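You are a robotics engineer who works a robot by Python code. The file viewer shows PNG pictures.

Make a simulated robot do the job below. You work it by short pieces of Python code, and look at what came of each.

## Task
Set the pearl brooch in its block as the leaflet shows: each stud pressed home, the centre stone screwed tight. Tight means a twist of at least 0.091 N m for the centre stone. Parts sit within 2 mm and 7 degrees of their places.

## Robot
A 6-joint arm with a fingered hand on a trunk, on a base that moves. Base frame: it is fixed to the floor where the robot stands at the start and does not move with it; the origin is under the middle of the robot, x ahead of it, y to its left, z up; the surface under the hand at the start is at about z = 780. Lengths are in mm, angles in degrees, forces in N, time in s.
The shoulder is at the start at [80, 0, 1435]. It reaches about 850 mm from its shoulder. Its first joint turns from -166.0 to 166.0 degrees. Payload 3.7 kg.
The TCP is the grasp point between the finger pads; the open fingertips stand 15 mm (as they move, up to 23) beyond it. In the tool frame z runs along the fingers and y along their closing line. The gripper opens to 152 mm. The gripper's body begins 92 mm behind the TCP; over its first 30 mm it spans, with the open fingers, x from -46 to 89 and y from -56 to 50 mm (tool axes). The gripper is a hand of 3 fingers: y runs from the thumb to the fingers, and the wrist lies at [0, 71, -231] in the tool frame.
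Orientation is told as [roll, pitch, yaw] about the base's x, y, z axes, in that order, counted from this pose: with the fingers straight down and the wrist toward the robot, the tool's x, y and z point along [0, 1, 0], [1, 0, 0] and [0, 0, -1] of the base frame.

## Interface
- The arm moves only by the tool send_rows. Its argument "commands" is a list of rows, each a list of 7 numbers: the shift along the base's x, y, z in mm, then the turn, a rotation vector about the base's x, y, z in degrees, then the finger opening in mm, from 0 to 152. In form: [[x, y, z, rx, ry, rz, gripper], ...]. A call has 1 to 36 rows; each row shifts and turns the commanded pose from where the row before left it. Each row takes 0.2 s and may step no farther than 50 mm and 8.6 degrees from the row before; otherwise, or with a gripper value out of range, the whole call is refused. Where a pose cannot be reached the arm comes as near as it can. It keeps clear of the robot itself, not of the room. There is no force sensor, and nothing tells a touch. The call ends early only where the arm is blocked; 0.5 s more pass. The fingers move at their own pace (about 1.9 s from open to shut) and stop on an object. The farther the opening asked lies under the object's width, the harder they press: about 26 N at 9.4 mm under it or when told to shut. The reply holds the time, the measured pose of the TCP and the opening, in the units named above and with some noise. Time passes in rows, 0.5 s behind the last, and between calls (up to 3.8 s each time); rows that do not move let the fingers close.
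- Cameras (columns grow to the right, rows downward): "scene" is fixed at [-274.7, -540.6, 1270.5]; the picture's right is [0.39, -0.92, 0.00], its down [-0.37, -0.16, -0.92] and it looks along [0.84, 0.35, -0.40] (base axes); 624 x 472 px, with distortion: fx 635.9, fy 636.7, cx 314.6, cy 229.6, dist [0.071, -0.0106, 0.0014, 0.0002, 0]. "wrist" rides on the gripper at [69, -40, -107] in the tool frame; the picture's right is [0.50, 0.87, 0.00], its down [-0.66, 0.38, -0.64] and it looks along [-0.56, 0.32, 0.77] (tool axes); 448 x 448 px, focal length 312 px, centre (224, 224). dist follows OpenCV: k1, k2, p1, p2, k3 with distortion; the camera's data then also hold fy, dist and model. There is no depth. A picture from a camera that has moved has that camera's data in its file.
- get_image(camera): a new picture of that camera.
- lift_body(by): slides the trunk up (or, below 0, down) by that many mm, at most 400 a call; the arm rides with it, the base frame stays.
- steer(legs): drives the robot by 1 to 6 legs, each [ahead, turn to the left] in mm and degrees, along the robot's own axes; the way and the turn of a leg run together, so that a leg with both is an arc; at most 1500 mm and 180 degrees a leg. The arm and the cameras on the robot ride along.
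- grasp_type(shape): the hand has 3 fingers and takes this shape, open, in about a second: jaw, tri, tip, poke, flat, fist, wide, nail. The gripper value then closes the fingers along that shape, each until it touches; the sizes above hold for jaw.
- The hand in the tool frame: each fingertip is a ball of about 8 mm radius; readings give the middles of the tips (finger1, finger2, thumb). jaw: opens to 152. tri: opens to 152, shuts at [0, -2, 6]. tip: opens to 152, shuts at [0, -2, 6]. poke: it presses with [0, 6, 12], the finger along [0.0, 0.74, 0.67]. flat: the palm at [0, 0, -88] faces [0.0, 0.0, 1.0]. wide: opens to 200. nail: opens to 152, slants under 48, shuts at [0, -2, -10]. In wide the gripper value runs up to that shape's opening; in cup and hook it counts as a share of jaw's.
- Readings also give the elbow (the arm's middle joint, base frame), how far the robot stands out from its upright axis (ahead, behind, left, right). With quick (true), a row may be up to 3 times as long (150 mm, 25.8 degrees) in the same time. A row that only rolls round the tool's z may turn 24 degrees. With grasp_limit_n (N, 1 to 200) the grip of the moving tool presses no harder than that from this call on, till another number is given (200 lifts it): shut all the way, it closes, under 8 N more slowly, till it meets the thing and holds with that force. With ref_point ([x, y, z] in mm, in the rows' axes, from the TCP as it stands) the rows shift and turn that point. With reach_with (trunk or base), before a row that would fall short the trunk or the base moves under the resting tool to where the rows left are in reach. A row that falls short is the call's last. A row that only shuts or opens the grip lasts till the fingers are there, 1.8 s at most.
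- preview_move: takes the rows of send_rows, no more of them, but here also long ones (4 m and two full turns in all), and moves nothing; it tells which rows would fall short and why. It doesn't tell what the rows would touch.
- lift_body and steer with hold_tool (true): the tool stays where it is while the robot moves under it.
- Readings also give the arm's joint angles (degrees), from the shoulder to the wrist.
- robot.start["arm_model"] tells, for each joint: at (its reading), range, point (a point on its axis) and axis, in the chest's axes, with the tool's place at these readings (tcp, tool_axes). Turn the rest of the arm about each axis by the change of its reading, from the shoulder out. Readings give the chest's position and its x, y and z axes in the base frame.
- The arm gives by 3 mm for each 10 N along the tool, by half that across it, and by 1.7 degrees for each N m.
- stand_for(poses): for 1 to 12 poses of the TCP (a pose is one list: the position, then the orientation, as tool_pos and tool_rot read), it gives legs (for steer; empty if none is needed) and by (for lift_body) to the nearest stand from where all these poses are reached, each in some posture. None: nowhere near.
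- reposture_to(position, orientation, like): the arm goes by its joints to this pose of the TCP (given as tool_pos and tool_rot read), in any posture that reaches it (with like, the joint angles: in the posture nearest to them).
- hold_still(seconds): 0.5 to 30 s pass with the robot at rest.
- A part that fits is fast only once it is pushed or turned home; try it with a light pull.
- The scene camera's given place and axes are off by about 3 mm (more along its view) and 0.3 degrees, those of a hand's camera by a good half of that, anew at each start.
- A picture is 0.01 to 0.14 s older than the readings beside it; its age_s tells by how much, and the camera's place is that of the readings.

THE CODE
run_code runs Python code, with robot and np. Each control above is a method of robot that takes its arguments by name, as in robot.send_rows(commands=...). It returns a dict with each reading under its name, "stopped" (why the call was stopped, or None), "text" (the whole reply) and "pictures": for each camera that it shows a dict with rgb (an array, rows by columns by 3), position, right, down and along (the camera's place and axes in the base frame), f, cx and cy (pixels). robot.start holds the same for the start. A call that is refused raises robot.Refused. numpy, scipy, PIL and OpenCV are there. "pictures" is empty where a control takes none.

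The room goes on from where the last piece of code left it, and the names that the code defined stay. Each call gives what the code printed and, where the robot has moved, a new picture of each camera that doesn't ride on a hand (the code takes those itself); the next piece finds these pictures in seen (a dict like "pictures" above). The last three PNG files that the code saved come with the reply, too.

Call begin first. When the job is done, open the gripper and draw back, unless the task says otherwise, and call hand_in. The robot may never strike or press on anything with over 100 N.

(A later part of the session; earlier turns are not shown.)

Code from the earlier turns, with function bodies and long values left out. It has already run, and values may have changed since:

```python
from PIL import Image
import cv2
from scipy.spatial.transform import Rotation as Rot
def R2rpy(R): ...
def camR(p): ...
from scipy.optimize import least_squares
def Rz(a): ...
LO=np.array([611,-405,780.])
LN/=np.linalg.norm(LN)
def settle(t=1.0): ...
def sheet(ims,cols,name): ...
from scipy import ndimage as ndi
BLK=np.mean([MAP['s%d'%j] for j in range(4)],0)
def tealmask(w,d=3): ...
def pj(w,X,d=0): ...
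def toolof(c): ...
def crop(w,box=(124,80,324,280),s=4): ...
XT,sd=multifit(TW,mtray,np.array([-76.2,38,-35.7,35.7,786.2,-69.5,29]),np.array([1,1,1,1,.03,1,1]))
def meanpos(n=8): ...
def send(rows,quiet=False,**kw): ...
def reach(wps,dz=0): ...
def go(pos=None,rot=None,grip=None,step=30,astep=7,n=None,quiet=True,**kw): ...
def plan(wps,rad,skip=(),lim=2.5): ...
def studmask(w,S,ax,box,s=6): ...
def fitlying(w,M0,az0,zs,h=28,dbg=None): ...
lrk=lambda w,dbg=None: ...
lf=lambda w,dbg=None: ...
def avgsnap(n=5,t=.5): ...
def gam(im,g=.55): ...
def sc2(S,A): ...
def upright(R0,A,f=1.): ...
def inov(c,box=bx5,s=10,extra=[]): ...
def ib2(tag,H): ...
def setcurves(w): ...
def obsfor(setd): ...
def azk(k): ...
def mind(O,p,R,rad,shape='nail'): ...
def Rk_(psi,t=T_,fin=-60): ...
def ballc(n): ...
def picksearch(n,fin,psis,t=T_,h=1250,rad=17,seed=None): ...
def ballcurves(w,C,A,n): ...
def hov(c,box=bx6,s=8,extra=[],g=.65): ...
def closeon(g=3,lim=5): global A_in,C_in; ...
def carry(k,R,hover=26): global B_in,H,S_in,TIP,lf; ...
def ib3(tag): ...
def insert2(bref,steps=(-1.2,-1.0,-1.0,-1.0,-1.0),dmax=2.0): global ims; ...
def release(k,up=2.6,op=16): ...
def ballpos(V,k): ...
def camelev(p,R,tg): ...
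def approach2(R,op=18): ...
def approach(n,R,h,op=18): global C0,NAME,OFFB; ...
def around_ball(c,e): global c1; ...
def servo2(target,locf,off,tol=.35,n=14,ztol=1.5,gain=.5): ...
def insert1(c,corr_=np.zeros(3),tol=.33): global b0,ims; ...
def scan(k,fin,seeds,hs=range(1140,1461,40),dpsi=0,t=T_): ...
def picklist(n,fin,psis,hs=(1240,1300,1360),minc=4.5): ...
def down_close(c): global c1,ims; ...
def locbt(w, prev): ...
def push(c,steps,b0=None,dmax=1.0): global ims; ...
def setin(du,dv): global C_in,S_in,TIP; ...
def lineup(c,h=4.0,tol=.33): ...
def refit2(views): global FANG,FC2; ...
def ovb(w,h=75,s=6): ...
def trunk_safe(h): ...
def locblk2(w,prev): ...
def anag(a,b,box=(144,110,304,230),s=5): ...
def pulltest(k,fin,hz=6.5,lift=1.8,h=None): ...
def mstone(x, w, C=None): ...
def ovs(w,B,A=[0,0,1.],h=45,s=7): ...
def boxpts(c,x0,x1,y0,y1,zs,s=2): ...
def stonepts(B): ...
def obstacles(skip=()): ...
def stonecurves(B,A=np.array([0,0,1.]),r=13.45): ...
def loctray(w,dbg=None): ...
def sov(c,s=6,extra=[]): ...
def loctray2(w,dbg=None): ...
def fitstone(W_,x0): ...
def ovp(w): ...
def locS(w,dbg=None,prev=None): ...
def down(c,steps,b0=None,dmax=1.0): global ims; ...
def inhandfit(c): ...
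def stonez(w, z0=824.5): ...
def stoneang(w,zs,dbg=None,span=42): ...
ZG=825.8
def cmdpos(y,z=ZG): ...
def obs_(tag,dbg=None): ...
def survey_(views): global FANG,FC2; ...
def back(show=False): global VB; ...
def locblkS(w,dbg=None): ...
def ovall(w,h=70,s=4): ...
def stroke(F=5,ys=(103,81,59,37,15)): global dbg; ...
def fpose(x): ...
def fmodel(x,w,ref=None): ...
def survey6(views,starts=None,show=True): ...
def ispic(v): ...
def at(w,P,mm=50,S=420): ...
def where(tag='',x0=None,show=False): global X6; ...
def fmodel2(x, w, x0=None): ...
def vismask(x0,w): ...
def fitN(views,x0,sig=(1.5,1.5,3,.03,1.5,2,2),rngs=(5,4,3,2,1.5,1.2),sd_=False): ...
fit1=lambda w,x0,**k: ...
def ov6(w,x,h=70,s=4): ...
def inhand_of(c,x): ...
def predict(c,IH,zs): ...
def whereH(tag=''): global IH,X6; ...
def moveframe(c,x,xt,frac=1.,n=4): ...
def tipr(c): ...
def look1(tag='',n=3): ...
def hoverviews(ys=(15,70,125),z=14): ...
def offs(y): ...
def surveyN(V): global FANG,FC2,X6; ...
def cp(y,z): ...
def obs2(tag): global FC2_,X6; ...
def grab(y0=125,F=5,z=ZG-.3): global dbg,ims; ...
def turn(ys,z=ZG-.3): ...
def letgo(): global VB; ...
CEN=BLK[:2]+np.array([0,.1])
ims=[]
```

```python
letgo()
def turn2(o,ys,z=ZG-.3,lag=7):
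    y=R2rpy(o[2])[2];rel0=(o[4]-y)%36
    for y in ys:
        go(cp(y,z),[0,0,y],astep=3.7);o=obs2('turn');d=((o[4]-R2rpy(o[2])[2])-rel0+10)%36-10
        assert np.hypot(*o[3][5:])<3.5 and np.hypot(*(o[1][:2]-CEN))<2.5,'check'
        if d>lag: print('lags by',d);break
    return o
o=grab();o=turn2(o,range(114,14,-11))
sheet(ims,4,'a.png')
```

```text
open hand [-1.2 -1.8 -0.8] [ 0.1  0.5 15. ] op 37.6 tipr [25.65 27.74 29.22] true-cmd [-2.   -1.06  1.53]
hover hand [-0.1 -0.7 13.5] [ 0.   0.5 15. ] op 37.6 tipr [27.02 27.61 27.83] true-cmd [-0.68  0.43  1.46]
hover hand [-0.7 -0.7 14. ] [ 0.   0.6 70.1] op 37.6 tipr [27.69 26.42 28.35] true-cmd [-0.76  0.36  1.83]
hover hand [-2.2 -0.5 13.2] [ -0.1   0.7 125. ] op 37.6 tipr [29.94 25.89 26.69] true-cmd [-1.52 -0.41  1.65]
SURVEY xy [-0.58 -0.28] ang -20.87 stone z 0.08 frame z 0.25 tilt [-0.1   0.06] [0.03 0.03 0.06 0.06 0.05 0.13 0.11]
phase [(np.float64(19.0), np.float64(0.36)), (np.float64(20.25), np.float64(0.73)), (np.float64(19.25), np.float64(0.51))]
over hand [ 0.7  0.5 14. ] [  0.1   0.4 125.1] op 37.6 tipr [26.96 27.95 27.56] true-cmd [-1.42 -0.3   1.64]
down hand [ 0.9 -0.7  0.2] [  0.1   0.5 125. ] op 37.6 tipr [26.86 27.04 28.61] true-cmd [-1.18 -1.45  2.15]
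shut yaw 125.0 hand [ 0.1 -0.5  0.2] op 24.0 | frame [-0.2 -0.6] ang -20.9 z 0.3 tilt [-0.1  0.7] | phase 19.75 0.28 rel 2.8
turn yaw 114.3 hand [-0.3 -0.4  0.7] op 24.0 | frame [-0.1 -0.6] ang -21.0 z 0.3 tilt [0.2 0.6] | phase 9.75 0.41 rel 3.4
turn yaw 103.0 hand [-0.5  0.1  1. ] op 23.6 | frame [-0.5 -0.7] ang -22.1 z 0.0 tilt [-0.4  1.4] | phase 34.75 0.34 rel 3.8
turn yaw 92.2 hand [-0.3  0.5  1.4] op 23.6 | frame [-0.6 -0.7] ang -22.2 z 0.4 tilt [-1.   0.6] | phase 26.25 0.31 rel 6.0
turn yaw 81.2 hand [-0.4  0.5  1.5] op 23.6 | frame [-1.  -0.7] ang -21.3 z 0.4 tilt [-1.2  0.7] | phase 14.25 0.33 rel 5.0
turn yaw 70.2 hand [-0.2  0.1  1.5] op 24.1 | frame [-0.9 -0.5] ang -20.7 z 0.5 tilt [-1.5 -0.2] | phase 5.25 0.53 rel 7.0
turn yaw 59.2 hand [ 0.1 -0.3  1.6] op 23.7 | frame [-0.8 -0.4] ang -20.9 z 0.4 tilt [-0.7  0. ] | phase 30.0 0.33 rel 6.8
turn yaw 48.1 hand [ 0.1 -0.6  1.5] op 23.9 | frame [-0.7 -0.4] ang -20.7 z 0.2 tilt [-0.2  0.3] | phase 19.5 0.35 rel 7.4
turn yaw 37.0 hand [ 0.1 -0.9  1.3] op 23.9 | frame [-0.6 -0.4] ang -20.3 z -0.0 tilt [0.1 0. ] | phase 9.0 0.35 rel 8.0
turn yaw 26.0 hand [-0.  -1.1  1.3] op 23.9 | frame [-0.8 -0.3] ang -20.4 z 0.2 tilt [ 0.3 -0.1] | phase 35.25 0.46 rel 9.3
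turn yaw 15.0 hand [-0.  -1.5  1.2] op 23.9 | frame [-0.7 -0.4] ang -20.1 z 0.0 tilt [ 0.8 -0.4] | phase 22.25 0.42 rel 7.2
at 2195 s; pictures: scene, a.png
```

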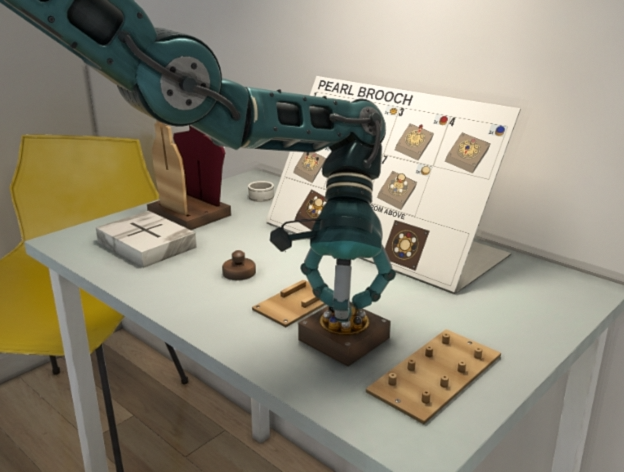

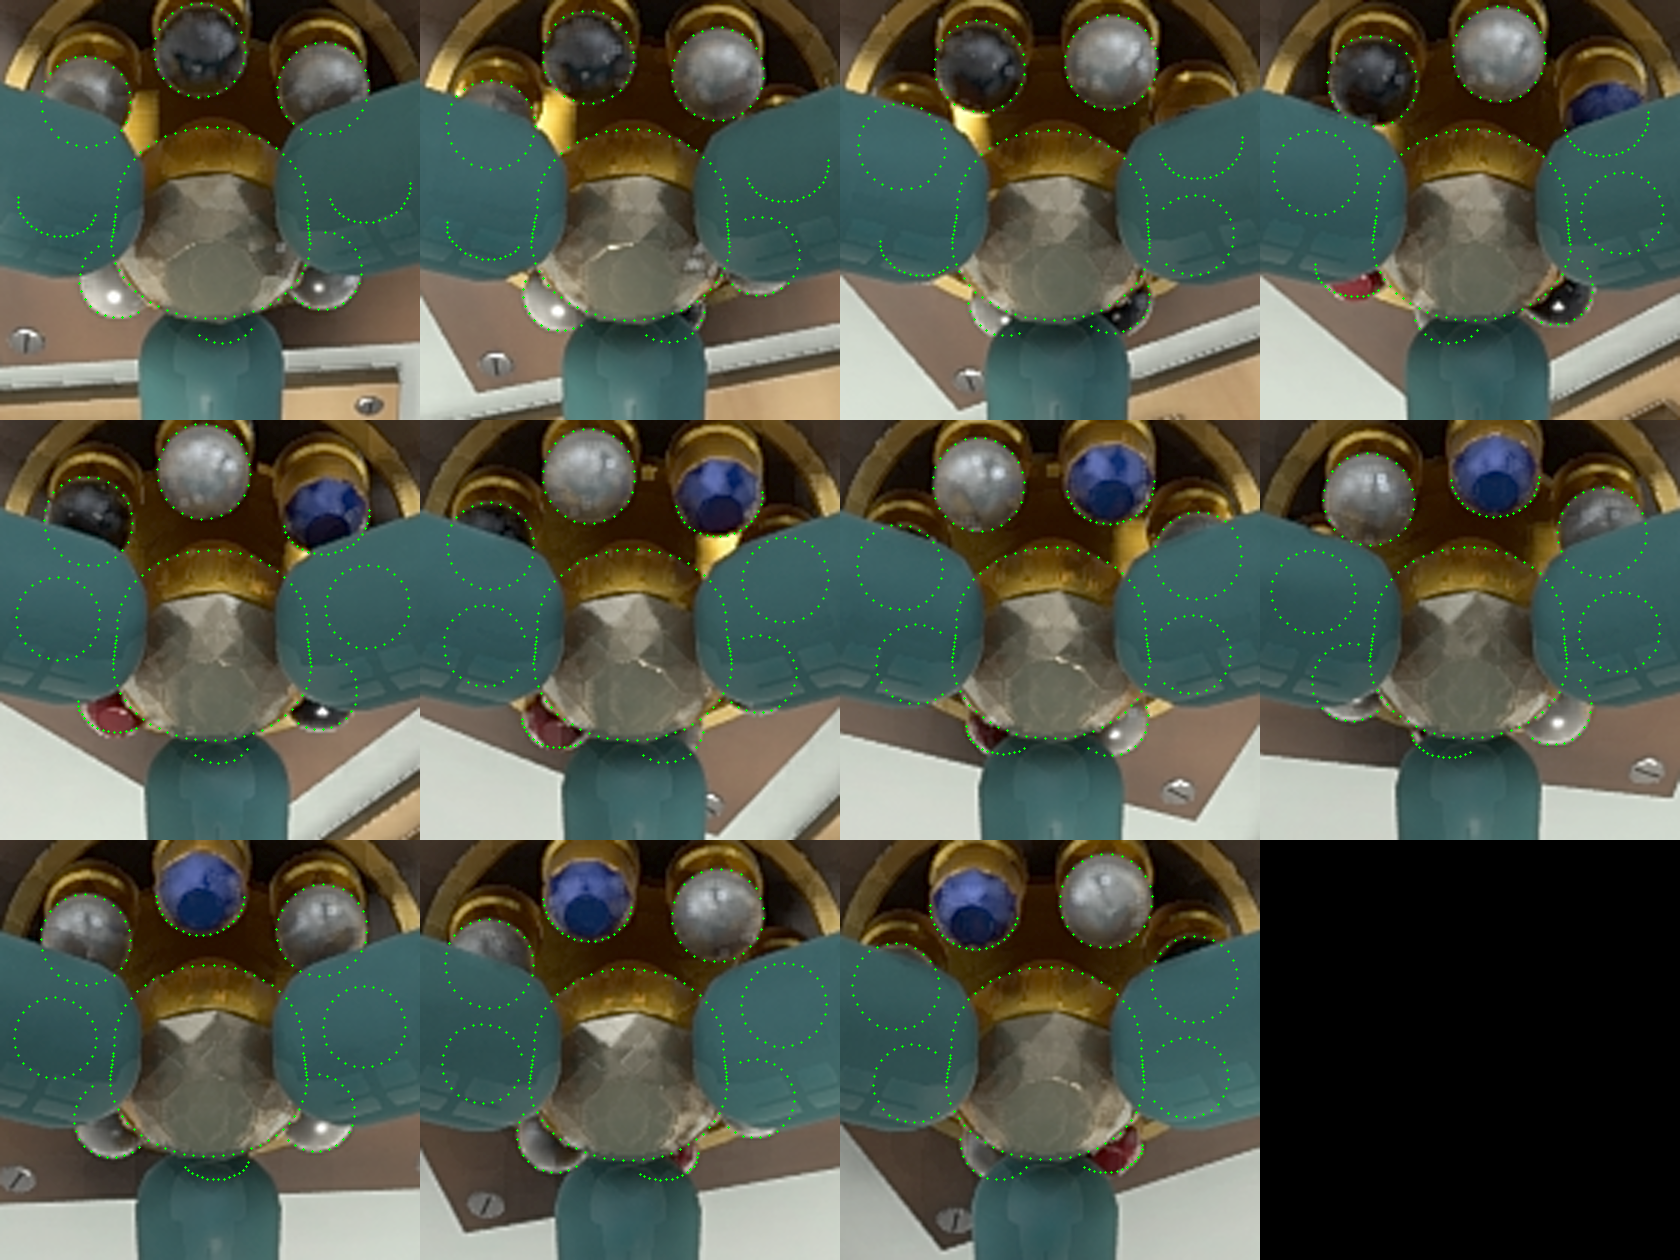

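```python
letgo()
CEN=BLK[:2]+np.array([-.1,.2])
o=grab(z=ZG-.6);o=turn2(o,range(114,14,-11),z=ZG-.6,lag=9)
sheet(ims,4,'a.png')
```

```text
open hand [-0.3 -1.7 -1. ] [ 0.1  0.4 15. ] op 37.5 tipr [26.36 29.38 27.54] true-cmd [-1.61 -1.6   0.8 ]
hover hand [-1.9 -2.2 13.9] [ 0.2  0.5 15. ] op 37.5 tipr [25.48 28.77 29.13] true-cmd [-2.54 -1.73  1.34]
hover hand [-0.8 -1.7 14.1] [-0.1  0.4 69.9] op 37.5 tipr [27.35 27.34 28.56] true-cmd [-1.57 -1.29  1.88]
hover hand [-1.3 -0.4 13.1] [  0.2   0.3 125.1] op 37.5 tipr [29.32 27.57 26.37] true-cmd [-2.79 -0.81  0.78]
SURVEY xy [-0.92 -0.48] ang -19.81 stone z -0.21 frame z 0.21 tilt [-0.17  0.14] [0.03 0.03 0.06 0.06 0.04 0.13 0.12]
phase [(np.float64(22.0), np.float64(0.39)), (np.float64(23.0), np.float64(0.6)), (np.float64(20.75), np.float64(0.58))]
over hand [ 1.   0.5 13.1] [  0.2   0.4 125. ] op 37.5 tipr [27.   29.28 26.96] true-cmd [-2.61 -1.04 -0.12]
down hand [ 1.5  1.7 -0.6] [  0.2   0.4 125. ] op 37.5 tipr [26.5  30.65 26.24] true-cmd [-2.15  0.25  0.78]
shut yaw 125.0 hand [0.7 0.9 0.8] op 24.1 | frame [-0.1  0. ] ang -19.5 z 0.4 tilt [-0.4  0.6] | phase 21.25 0.35 rel 4.2
turn yaw 114.3 hand [0.3 0.6 1. ] op 24.0 | frame [-0.4  0.1] ang -20.2 z 0.2 tilt [0.5 0.6] | phase 13.0 0.38 rel 6.7
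turn yaw 103.0 hand [0.2 0.2 1.1] op 24.1 | frame [-0.7 -0.6] ang -21.4 z 0.3 tilt [-0.8  1.1] | phase 35.75 0.37 rel 4.7
turn yaw 92.3 hand [0.2 0.2 0.9] op 24.3 | frame [-0.7 -0.6] ang -21.2 z 0.3 tilt [-1.9 -0. ] | phase 25.0 0.3 rel 4.7
turn yaw 80.9 hand [ 0.3 -0.1  0.8] op 24.4 | frame [-0.8 -0.5] ang -20.9 z 0.3 tilt [-1.7  0.5] | phase 14.5 0.28 rel 5.6
turn yaw 70.0 hand [ 0.4 -0.2  0.7] op 24.4 | frame [-0.8 -0.4] ang -20.9 z 0.4 tilt [-1.8  0. ] | phase 5.0 0.51 rel 7.0
turn yaw 58.8 hand [ 0.4 -0.3  0.5] op 24.8 | frame [-0.4 -0.3] ang -21.1 z 0.0 tilt [-0.7 -0.3] | phase 29.75 0.33 rel 6.9
turn yaw 48.0 hand [ 0.5 -0.4  0.6] op 24.4 | frame [-0.6 -0.1] ang -21.0 z 0.2 tilt [-0.2  0.3] | phase 19.75 0.38 rel 7.8
turn yaw 36.9 hand [ 0.4 -0.4  0.7] op 24.2 | frame [-0.4 -0.3] ang -21.0 z -0.1 tilt [-0. -0.] | phase 9.25 0.36 rel 8.3
turn yaw 26.2 hand [ 0.5 -0.8  0.4] op 25.0 | frame [-0.7  0. ] ang -20.7 z 0.5 tilt [0.5 0.1] | phase 34.75 0.27 rel 8.5
turn yaw 15.0 hand [ 0.7 -0.8  0.6] op 24.3 | frame [-0.4 -0. ] ang -21.0 z 0.0 tilt [ 0.4 -0.2] | phase 22.5 0.4 rel 7.5
at 2225 s; pictures: scene, a.png
```

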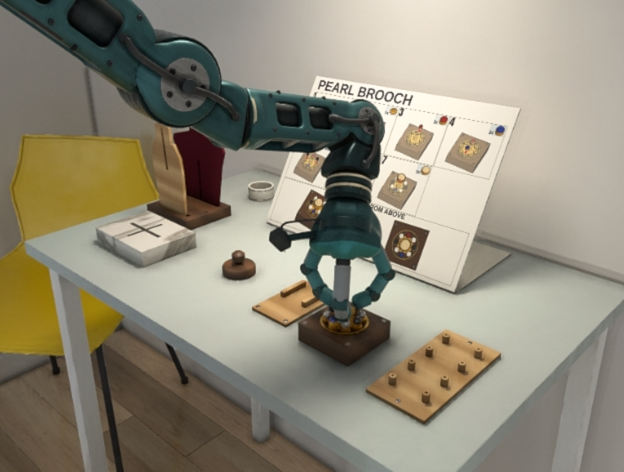

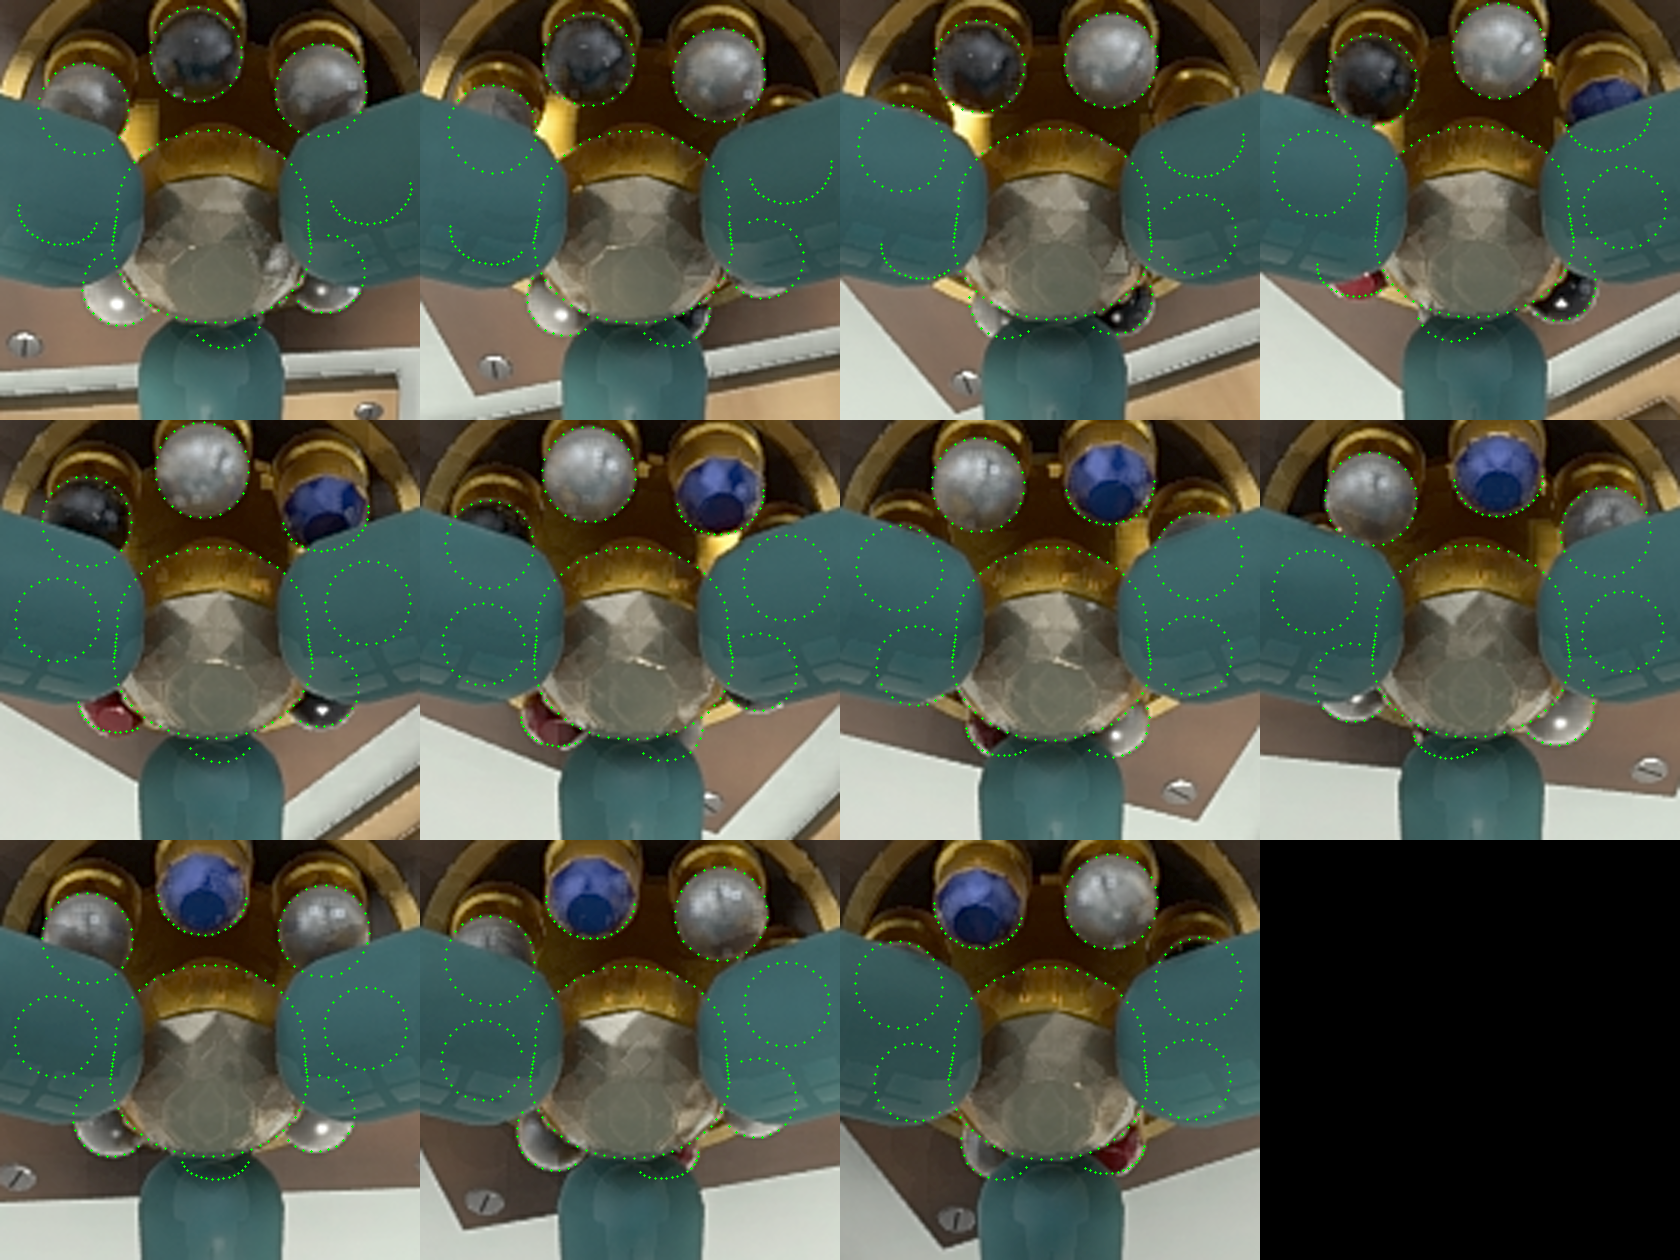

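```python
letgo()
o=grab(z=ZG-.6);o=turn2(o,range(114,14,-11),z=ZG-.6,lag=9)
sheet(ims[::2],3,'a.png')
```

```text
open hand [ 1.9 -0.1 -2.2] [ 0.   0.5 15.1] op 37.1 tipr [27.92 27.97 26.13] true-cmd [-1.49 -2.49 -0.25]
hover hand [-0.3 -0.2 12.4] [-0.   0.5 15. ] op 37.1 tipr [27.16 26.51 28.26] true-cmd [-2.85 -1.97 -0.25]
hover hand [-1.3 -1.9 12.4] [ 0.   0.4 69.9] op 37.1 tipr [26.86 25.04 30.19] true-cmd [-2.84 -3.23  0.24]
hover hand [ 0.7 -1.6 12.7] [  0.3   0.3 125. ] op 37.1 tipr [26.85 25.47 29.71] true-cmd [-2.04 -2.43 -0.47]
SURVEY xy [-0.49 -0.14] ang -21.04 stone z -0.41 frame z 0.22 tilt [-0.02  0.06] [0.03 0.03 0.06 0.06 0.04 0.13 0.11]
phase [(np.float64(23.5), np.float64(0.4)), (np.float64(23.25), np.float64(0.68)), (np.float64(21.0), np.float64(0.62))]
over hand [ 1.4  0.6 13.6] [  0.3   0.2 124.8] op 37.1 tipr [25.98 27.7  28.3 ] true-cmd [-1.07 -2.19 -0.87]
down hand [ 1.5  0.4 -0.1] [  0.3   0.2 125. ] op 37.1 tipr [25.8  27.67 28.53] true-cmd [-0.89 -2.34  0.03]
shut yaw 124.9 hand [1.  0.2 0.8] op 24.5 | frame [0.2 0. ] ang -21.0 z 0.1 tilt [-0.1  0.4] | phase 22.25 0.28 rel 5.4
turn yaw 114.3 hand [1.2 0.9 1.7] op 23.3 | frame [0.  0.5] ang -21.8 z 0.4 tilt [0.2 0.7] | phase 11.75 0.38 rel 5.5
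turn yaw 102.9 hand [1.1 0.7 1.7] op 23.3 | frame [-0.1  0.2] ang -22.4 z 0.1 tilt [-0.6  1.2] | phase 0.5 0.31 rel 5.6
turn yaw 92.0 hand [1.  0.6 1.7] op 23.7 | frame [-0.4  0.2] ang -22.4 z 0.4 tilt [-1.5  0.9] | phase 26.0 0.45 rel 6.0
turn yaw 80.9 hand [1.  0.4 2.2] op 23.3 | frame [-0.3  0.3] ang -22.2 z 0.5 tilt [-1.2  1.3] | phase 14.25 0.3 rel 5.4
turn yaw 70.2 hand [1.1 0.4 2. ] op 23.2 | frame [-0.3  0.4] ang -21.9 z 0.6 tilt [-1.4  0.4] | phase 5.75 0.55 rel 7.6
turn yaw 58.9 hand [1.2 0.3 1.8] op 23.2 | frame [0.2 0.6] ang -22.1 z 0.2 tilt [-0.7 -0.2] | phase 30.0 0.51 rel 7.1
turn yaw 47.9 hand [1.  0.1 1.8] op 23.2 | frame [0.4 0.6] ang -22.0 z -0.2 tilt [-0.1 -0. ] | phase 19.25 0.33 rel 7.3
turn yaw 36.9 hand [0.9 0.  1.7] op 23.2 | frame [0.4 0.5] ang -22.0 z -0.2 tilt [-0.1 -0.2] | phase 9.0 0.35 rel 8.1
turn yaw 25.5 hand [ 0.8 -0.1  1.7] op 23.1 | frame [-0.   0.7] ang -22.0 z 0.3 tilt [0.3 0.1] | phase 34.25 0.33 rel 8.8
turn yaw 14.8 hand [ 0.9 -0.3  1.6] op 23.1 | frame [0.4 0.5] ang -22.0 z -0.3 tilt [ 0.1 -0.9] | phase 23.75 0.4 rel 8.9
at 2255 s; pictures: scene, a.png
```

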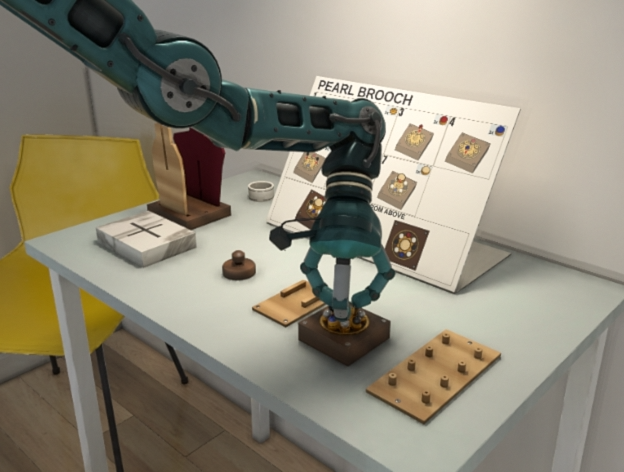

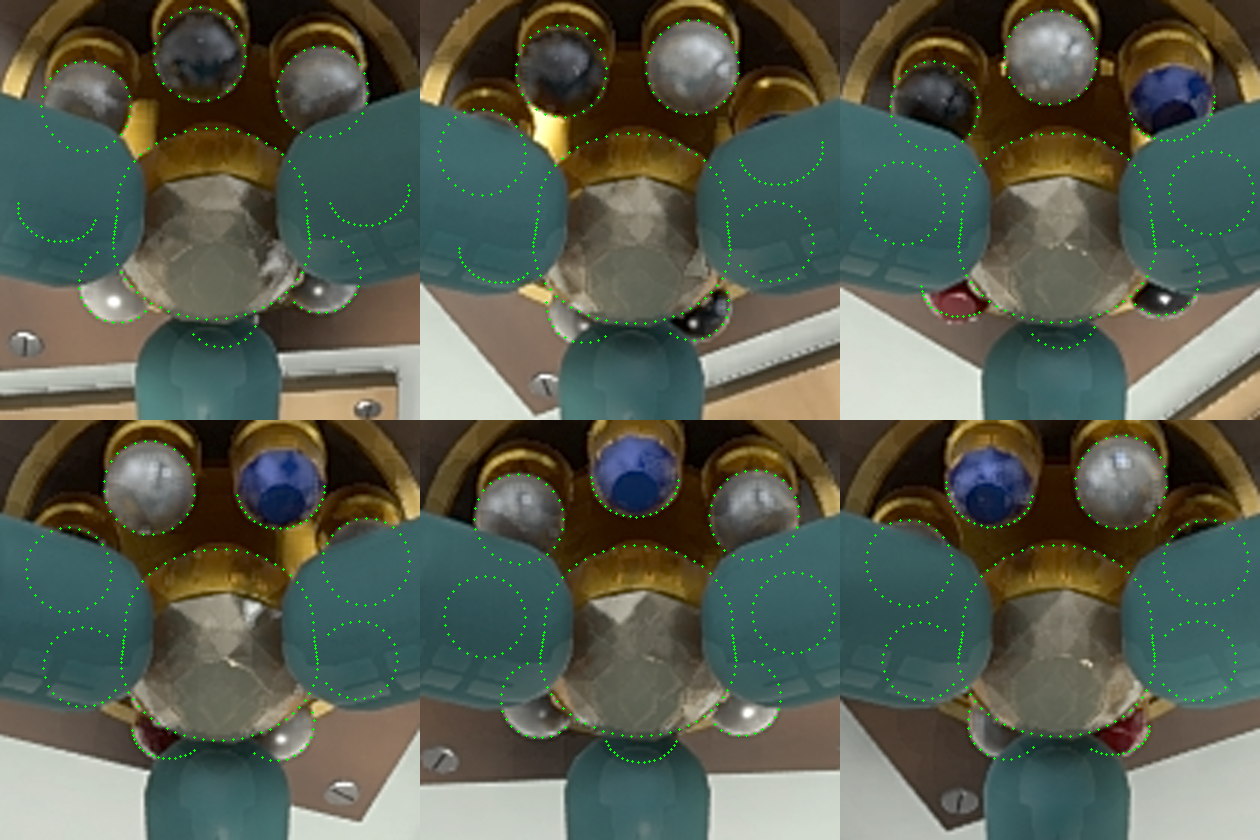

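```python
letgo()
o=grab(z=ZG-.8);o=turn2(o,range(114,14,-11),z=ZG-.8,lag=9)
sheet(ims[::2],3,'a.png')
```

```text
open hand [2.6 0.8 0.1] [ 0.3  0.4 15. ] op 36.1 tipr [28.27 27.45 25.35] true-cmd [-0.66 -1.55  0.43]
hover hand [ 1.9 -0.2 14.1] [ 0.4  0.5 15. ] op 36.1 tipr [27.11 27.6  26.28] true-cmd [-0.95 -2.2  -0.16]
hover hand [ 2.6  1.7 13.6] [ 0.   0.1 69.8] op 36.1 tipr [26.62 28.83 25.71] true-cmd [-0.29 -1.55 -0.13]
hover hand [ 1.8  1.8 14.6] [  0.3   0.7 125. ] op 36.1 tipr [24.98 28.46 27.66] true-cmd [-0.29 -0.64  0.17]
SURVEY xy [0.04 0.7 ] ang -21.86 stone z -0.67 frame z 0.29 tilt [0.14 0.08] [0.03 0.03 0.06 0.06 0.05 0.14 0.13]
phase [(np.float64(22.75), np.float64(0.34)), (np.float64(22.75), np.float64(0.8)), (np.float64(22.0), np.float64(0.46))]
over hand [-0.1 -0.7 13.5] [  0.2   0.1 125. ] op 36.1 tipr [26.99 25.37 28.55] true-cmd [-0.28 -0.79 -0.31]
down hand [-0.6 -0.1 -1.2] [  0.2   0.2 125. ] op 36.1 tipr [27.4  25.66 27.84] true-cmd [-0.75 -0.27 -0.25]
shut yaw 125.0 hand [-0.4  0.4 -0.8] op 25.3 | frame [-0.1  0.1] ang -21.6 z 0.4 tilt [-0.1  0.6] | phase 21.5 0.45 rel 4.5
turn yaw 113.6 hand [-0.3  0.  -0.2] op 24.3 | frame [-0.4 -0.3] ang -21.9 z 0.2 tilt [0.2 0.5] | phase 15.75 0.38 rel 10.1
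turn yaw 103.0 hand [-0.3  0.   0.3] op 24.1 | frame [-0.4 -0.7] ang -22.6 z 0.2 tilt [-0.6  1. ] | phase 4.25 0.38 rel 9.2
turn yaw 92.0 hand [-0.7 -0.2  0.6] op 24.1 | frame [-0.7 -0.9] ang -22.4 z 0.6 tilt [-1.8  0.6] | phase 29.0 0.29 rel 9.0
turn yaw 81.1 hand [-0.4 -0.2  0.4] op 23.9 | frame [-0.5 -0.6] ang -21.9 z 0.2 tilt [-1.7  0.3] | phase 18.5 0.35 rel 9.4
turn yaw 69.7 hand [-0.5 -0.   0.5] op 24.0 | frame [-0.6 -0.4] ang -21.8 z 0.4 tilt [-1.9 -0. ] | phase 8.5 0.34 rel 10.8
turn yaw 58.6 hand [0.  0.  0.4] op 24.2 | frame [-0.3 -0.4] ang -22.0 z 0.2 tilt [-0.6 -0.3] | phase 34.75 0.29 rel 12.1
turn yaw 47.8 hand [0.1 0.3 0.3] op 24.3 | frame [-0.3  0.1] ang -21.4 z 0.1 tilt [0.  0.2] | phase 22.5 0.36 rel 10.7
turn yaw 36.9 hand [ 0.1 -0.2  0.4] op 24.5 | frame [-0.2 -0.2] ang -21.8 z 0.1 tilt [ 0.1 -0.1] | phase 12.25 0.34 rel 11.3
turn yaw 25.8 hand [ 0.5 -0.4  0.3] op 24.5 | frame [-0.3 -0.1] ang -21.7 z 0.2 tilt [0.4 0.1] | phase 3.0 0.36 rel 13.2
turn yaw 14.8 hand [ 0.8 -0.3  0.2] op 24.4 | frame [-0.1 -0.2] ang -21.9 z -0.0 tilt [ 0.  -0.2] | phase 30.25 0.3 rel 15.4
lags by 10.962362271098698
at 2286 s; pictures: scene, a.png
```

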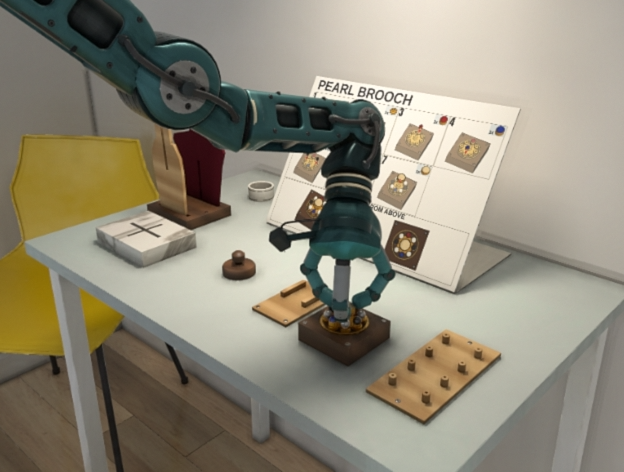

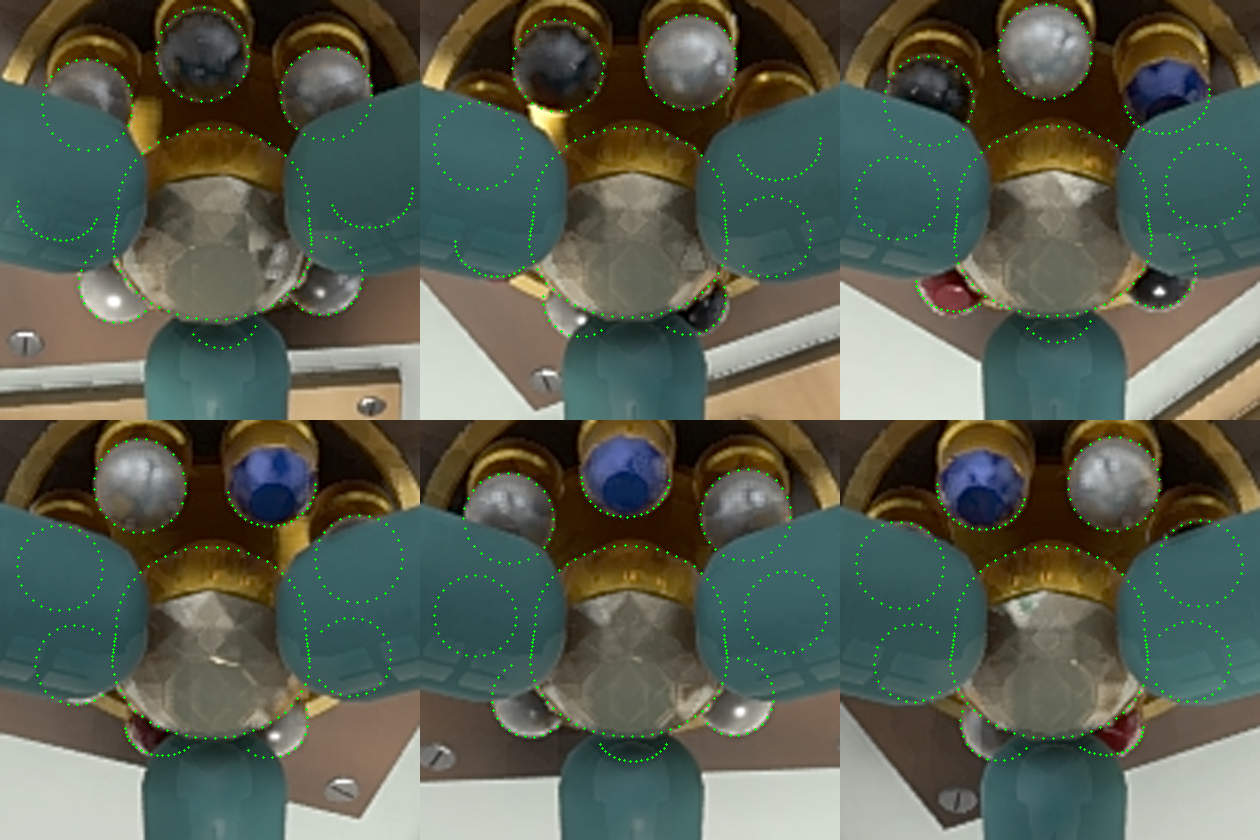

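```python
letgo()
o=grab(z=ZG-.8);o=turn2(o,range(114,14,-11),z=ZG-.8,lag=12)
sheet(ims,4,'a.png')
```

```text
open hand [ 0.1 -0.4 -1.2] [ 0.2  0.5 14.9] op 37.1 tipr [26.71 28.23 27.14] true-cmd [-0.73 -2.11 -0.55]
hover hand [ 0.2 -0.7 14. ] [ 0.2  0.5 14.9] op 37.1 tipr [26.45 28.5  27.14] true-cmd [-0.78 -2.91 -0.19]
hover hand [-1.9 -0.7 14.1] [-0.   0.7 70. ] op 37.1 tipr [27.84 25.9  28.44] true-cmd [-2.16 -2.27 -0.08]
hover hand [-1.6 -0.8 14.2] [  0.2   0.3 124.9] op 37.1 tipr [28.77 26.5  26.94] true-cmd [-1.94 -1.44  0.36]
SURVEY xy [-0.28 -0.19] ang -21.78 stone z -0.91 frame z 0.20 tilt [-0.07 -0.12] [0.03 0.03 0.06 0.06 0.05 0.13 0.12]
phase [(np.float64(28.25), np.float64(0.46)), (np.float64(28.25), np.float64(0.67)), (np.float64(26.75), np.float64(0.76))]
over hand [-0.4  0.4 14.2] [  0.3   0.3 124.8] op 37.1 tipr [27.42 28.11 26.58] true-cmd [-2.52 -1.41  0.6 ]
down hand [0.9 0.6 0.7] [  0.3   0.3 124.8] op 37.1 tipr [26.1  28.85 27.15] true-cmd [-1.21 -1.18  1.83]
shut yaw 124.8 hand [0.4 0.5 1.5] op 23.1 | frame [-0.2 -0.3] ang -21.4 z 0.4 tilt [-0.3  0.6] | phase 29.0 0.36 rel 12.2
turn yaw 114.2 hand [0.1 0.5 1.6] op 23.1 | frame [-0.4 -0.2] ang -21.9 z 0.6 tilt [0.2 0.6] | phase 25.5 0.28 rel 19.3
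turn yaw 103.1 hand [0.1 0.3 1.6] op 23.1 | frame [-0.4 -0.6] ang -22.6 z 0.3 tilt [-0.9  1. ] | phase 20.5 0.3 rel 25.4
lags by 13.16765055176539
at 2304 s; pictures: scene, a.png
```

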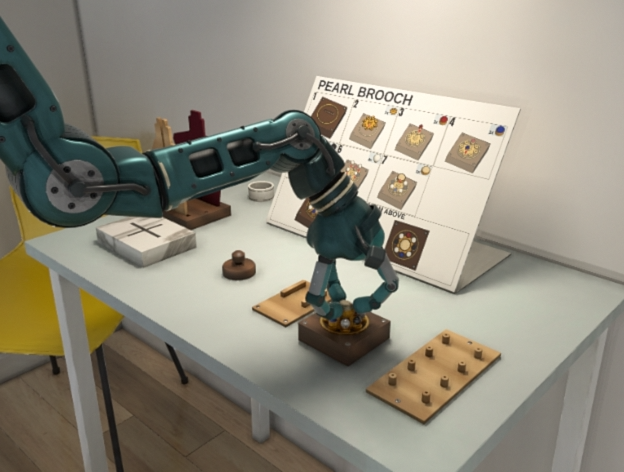

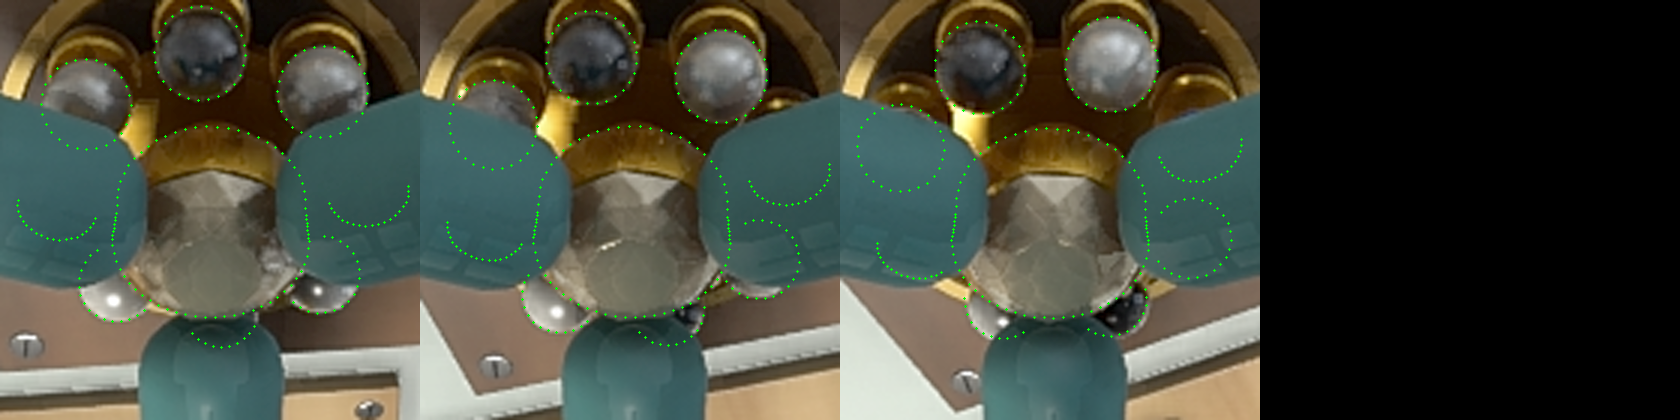

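```python
ims=[];o=turn((95,87,79),z=ZG-.8)
sheet(ims,3,'a.png')
Image.fromarray(gam(crop(o[0],(0,0,448,448),2),.8)).save('b.png')
```

```text
turn yaw 95.0 hand [0.5 0.8 1.6] op 23.1 | frame [-0.3 -0.4] ang -22.5 z 0.2 tilt [-1.2  0.3] | phase 21.25 0.37 rel 34.2
turn yaw 87.0 hand [0.7 0.8 1.6] op 23.3 | frame [-0.5 -0.4] ang -22.3 z 0.5 tilt [-1.6  0.5] | phase 21.25 0.5 rel 6.2
turn yaw 79.0 hand [0.6 0.8 1.8] op 23.3 | frame [-0.8 -0.1] ang -22.0 z 0.4 tilt [-0.  2.] | phase 22.5 0.4 rel 15.5
at 2308 s; pictures: scene, a.png, b.png
```

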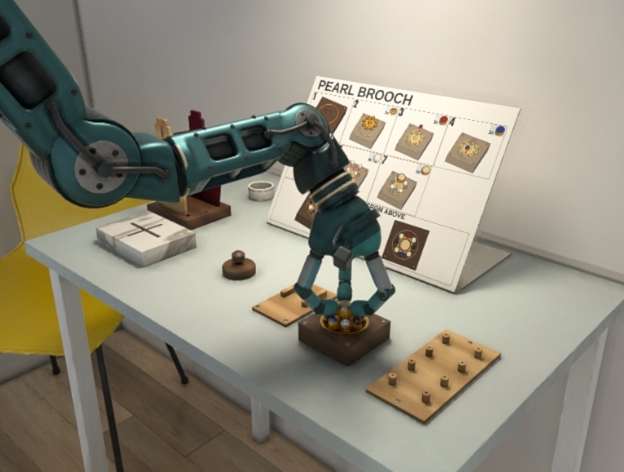

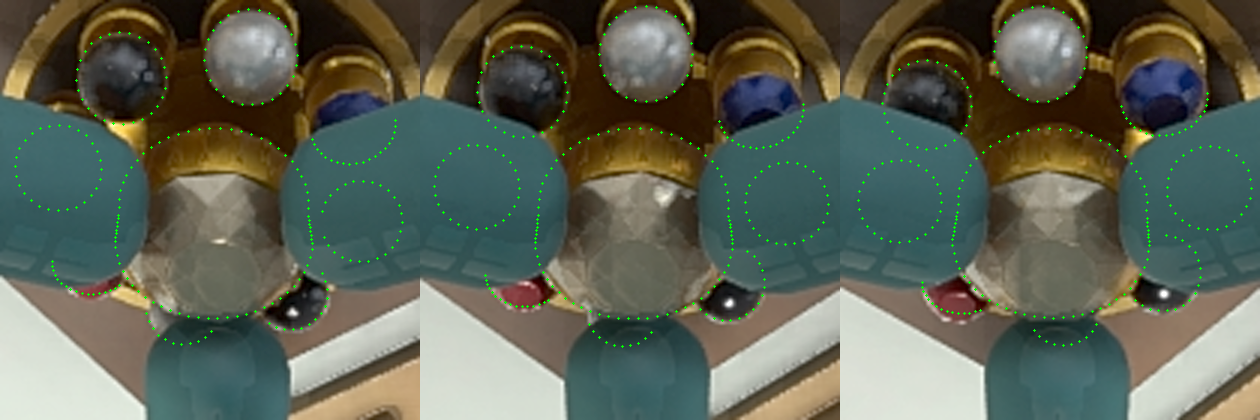

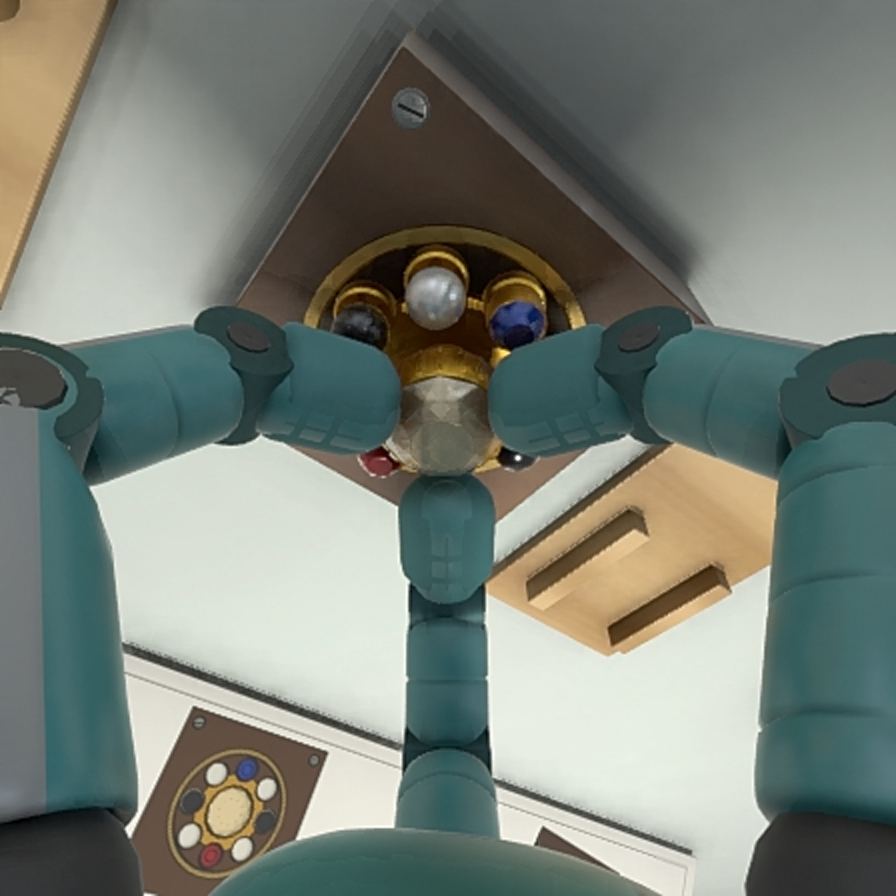

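```python
def depthpts(w,uv):
    D=np.c_[(uv-[w['cx'],w['cy']])/w['f'],np.ones(len(uv))]@camR(w).T;o=w['position']
    hit=lambda z:o+D*((z-o[2])/D[:,2])[:,None]
    P=hit(XT[4]);B=hit(808.);q=(B[:,:2]-BLK[:2])@Rz(-19.85)[:2,:2];inb=np.abs(q).max(1)<47
    t=((LO-o)@LN)/(D@LN);Lp=o+D*t[:,None];onl=(t>0)&(Lp[:,2]>780)
    P[onl]=Lp[onl];P[inb]=B[inb]
    ok=~(inb&(np.hypot(*q.T)<31.5))
    S=hit(822.);ok&=np.linalg.norm(S[:,:2]-BLK[:2],axis=1)>33
    return P,ok
def relpose(A,B,dbg=None):
    G=[cv2.GaussianBlur(np.sqrt(np.asarray(w.get('f32',w['rgb'])).astype(np.float32).mean(2)+4)*16,(0,0),1.) for w in (A,B)]
    M=tealmask(A,8)|tealmask(B,8);M[140:,:75]=1;M[140:,368:]=1;M[400:,100:340]=1;M[140:250,:165]=1;M[140:235,283:]=1;M[230:,188:258]=1;M[:6]=M[-6:]=1;M[:,:6]=M[:,-6:]=1
    gy,gx=np.gradient(G[0]);mag=np.hypot(gx,gy);vv,uu=np.nonzero((mag>5)&~M);uv=np.c_[uu,vv].astype(float)
    P,ok=depthpts(A,uv);P,uv,vv,uu=P[ok],uv[ok],vv[ok],uu[ok];p0,R0=toolof(A)
    HP=[g-cv2.GaussianBlur(g,(0,0),3) for g in G];a=HP[0][vv,uu]
    def run(x,H0,H1):
        co=ndi.spline_filter(H1,3);a=H0[vv,uu]
        def res(x):
            Q=(P-p0-x[:3])@Rot.from_rotvec(x[3:6],degrees=True).as_matrix()+p0;q=pj(A,Q)
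            return (ndi.map_coordinates(co,[q[:,1],q[:,0]],order=3,prefilter=False)*(1+x[6])-a)/1.5
        return least_squares(res,x,loss='cauchy',diff_step=None,x_scale=[1,1,1,.3,.3,.3,.1])
    x=np.zeros(7)
    for s in (3,1.5): x=run(x,*[cv2.GaussianBlur(g,(0,0),s)-cv2.GaussianBlur(g,(0,0),s*3) for g in G]).x
    f=run(x,*HP)
    if dbg is not None:
        im=np.asarray(A['rgb']).copy();im[vv,uu]=[255,0,0];dbg.append(cv2.resize(im,None,fx=2,fy=2))
    return f.x[:6],np.sqrt(np.mean(f.fun**2)),len(a)
def S_(n=6,t=.6): return locblkS(avgsnap(n,t))
def cmp_(tag,A,B,dbg=None):
    x,r,n=relpose(A,B,dbg);print(tag,'shift',x[:3],'turn %.3f %.3f %.3f'%tuple(x[3:]),'rms %.2f'%r,n,'=> %.3f N m'%(-x[5]/1.7));return x
A=S_();A2=S_();d_=[];cmp_('hold',A,A2,d_)
go(grip=38,n=6);B=S_();cmp_('open',A2,B)
go(n=3);C=S_();cmp_('zero rows',B,C)
go(grip=42,n=3);D=S_();cmp_('open more',C,D)
sheet(d_,1,'a.png')
```

```text
hold shift [0.02 0.02 0.06] turn 0.014 -0.008 -0.011 rms 0.89 8952 => 0.006 N m
open shift [-0.14  0.46 -1.84] turn 0.094 0.097 -0.168 rms 1.27 8916 => 0.099 N m
zero rows shift [-0.01 -0.   -0.02] turn -0.001 -0.001 -0.000 rms 0.55 8793 => 0.000 N m
open more shift [ 0.02  0.01 -0.01] turn 0.003 -0.002 0.001 rms 0.48 8844 => -0.001 N m
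at 2315 s; pictures: scene, a.png
```

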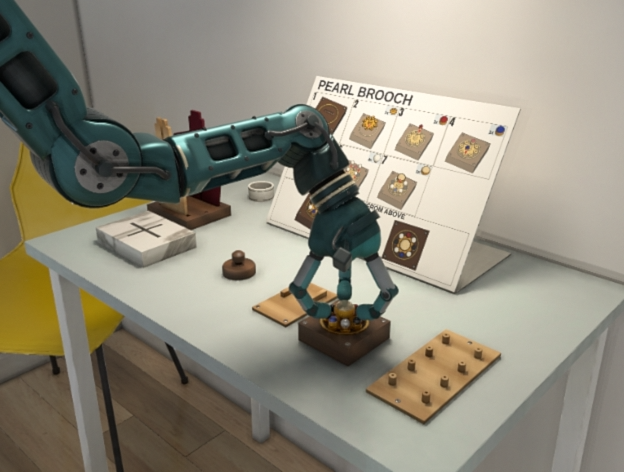

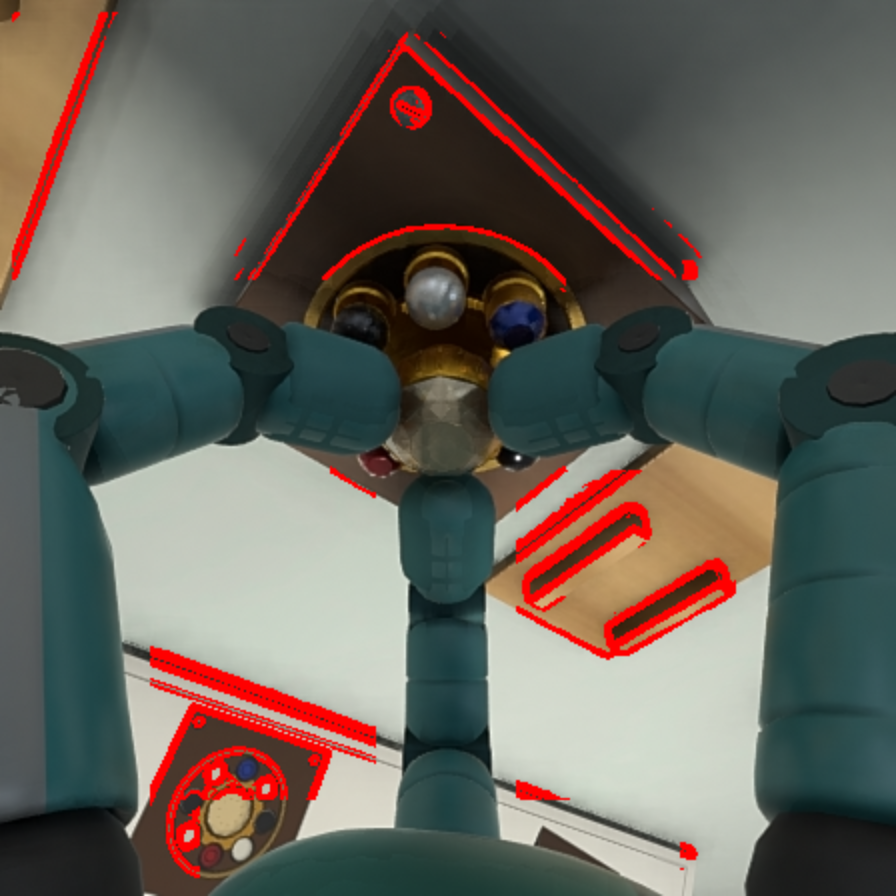

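```python
ims=[];dbg=[]
o=obs2('before')
go(grip=14,n=6,grasp_limit_n=8);settle(.6);E=S_();cmp_('baseline, shut to open',E,D)
o=obs2('shut')
o=turn((73,67,61,55),z=ZG-.8)
sheet(ims,3,'a.png')
```

```text
before yaw 78.8 hand [ 0.5  1.4 -0.2] op 40.4 | frame [-0.6 -0.5] ang -22.6 z 0.8 tilt [-1.2  0.6] | phase 20.0 0.32 rel 13.2
baseline, shut to open shift [-0.13  0.36 -1.49] turn 0.089 0.088 -0.022 rms 1.25 8835 => 0.013 N m
shut yaw 78.8 hand [0.7 1.  1.7] op 23.1 | frame [-0.6  0.5] ang -21.7 z 0.3 tilt [-0.2  2.2] | phase 21.75 0.3 rel 14.9
turn yaw 73.1 hand [0.7 0.9 1.6] op 22.7 | frame [-0.3  0.3] ang -22.1 z 0.4 tilt [-2.1  0.5] | phase 21.0 0.42 rel 19.9
turn yaw 67.3 hand [0.7 0.9 1.6] op 22.7 | frame [-0.1  0.5] ang -22.3 z 0.4 tilt [-1.5  0.2] | phase 16.25 0.35 rel 21.0
turn yaw 61.1 hand [0.9 0.9 1.5] op 22.7 | frame [0.2 0.6] ang -22.4 z 0.0 tilt [-0.3 -0.3] | phase 12.5 0.46 rel 23.4
turn yaw 55.0 hand [0.9 1.  1.6] op 22.7 | frame [0.3 0.6] ang -22.3 z 0.1 tilt [-0.5 -0.2] | phase 8.25 0.43 rel 25.3
at 2324 s; pictures: scene, a.png
```

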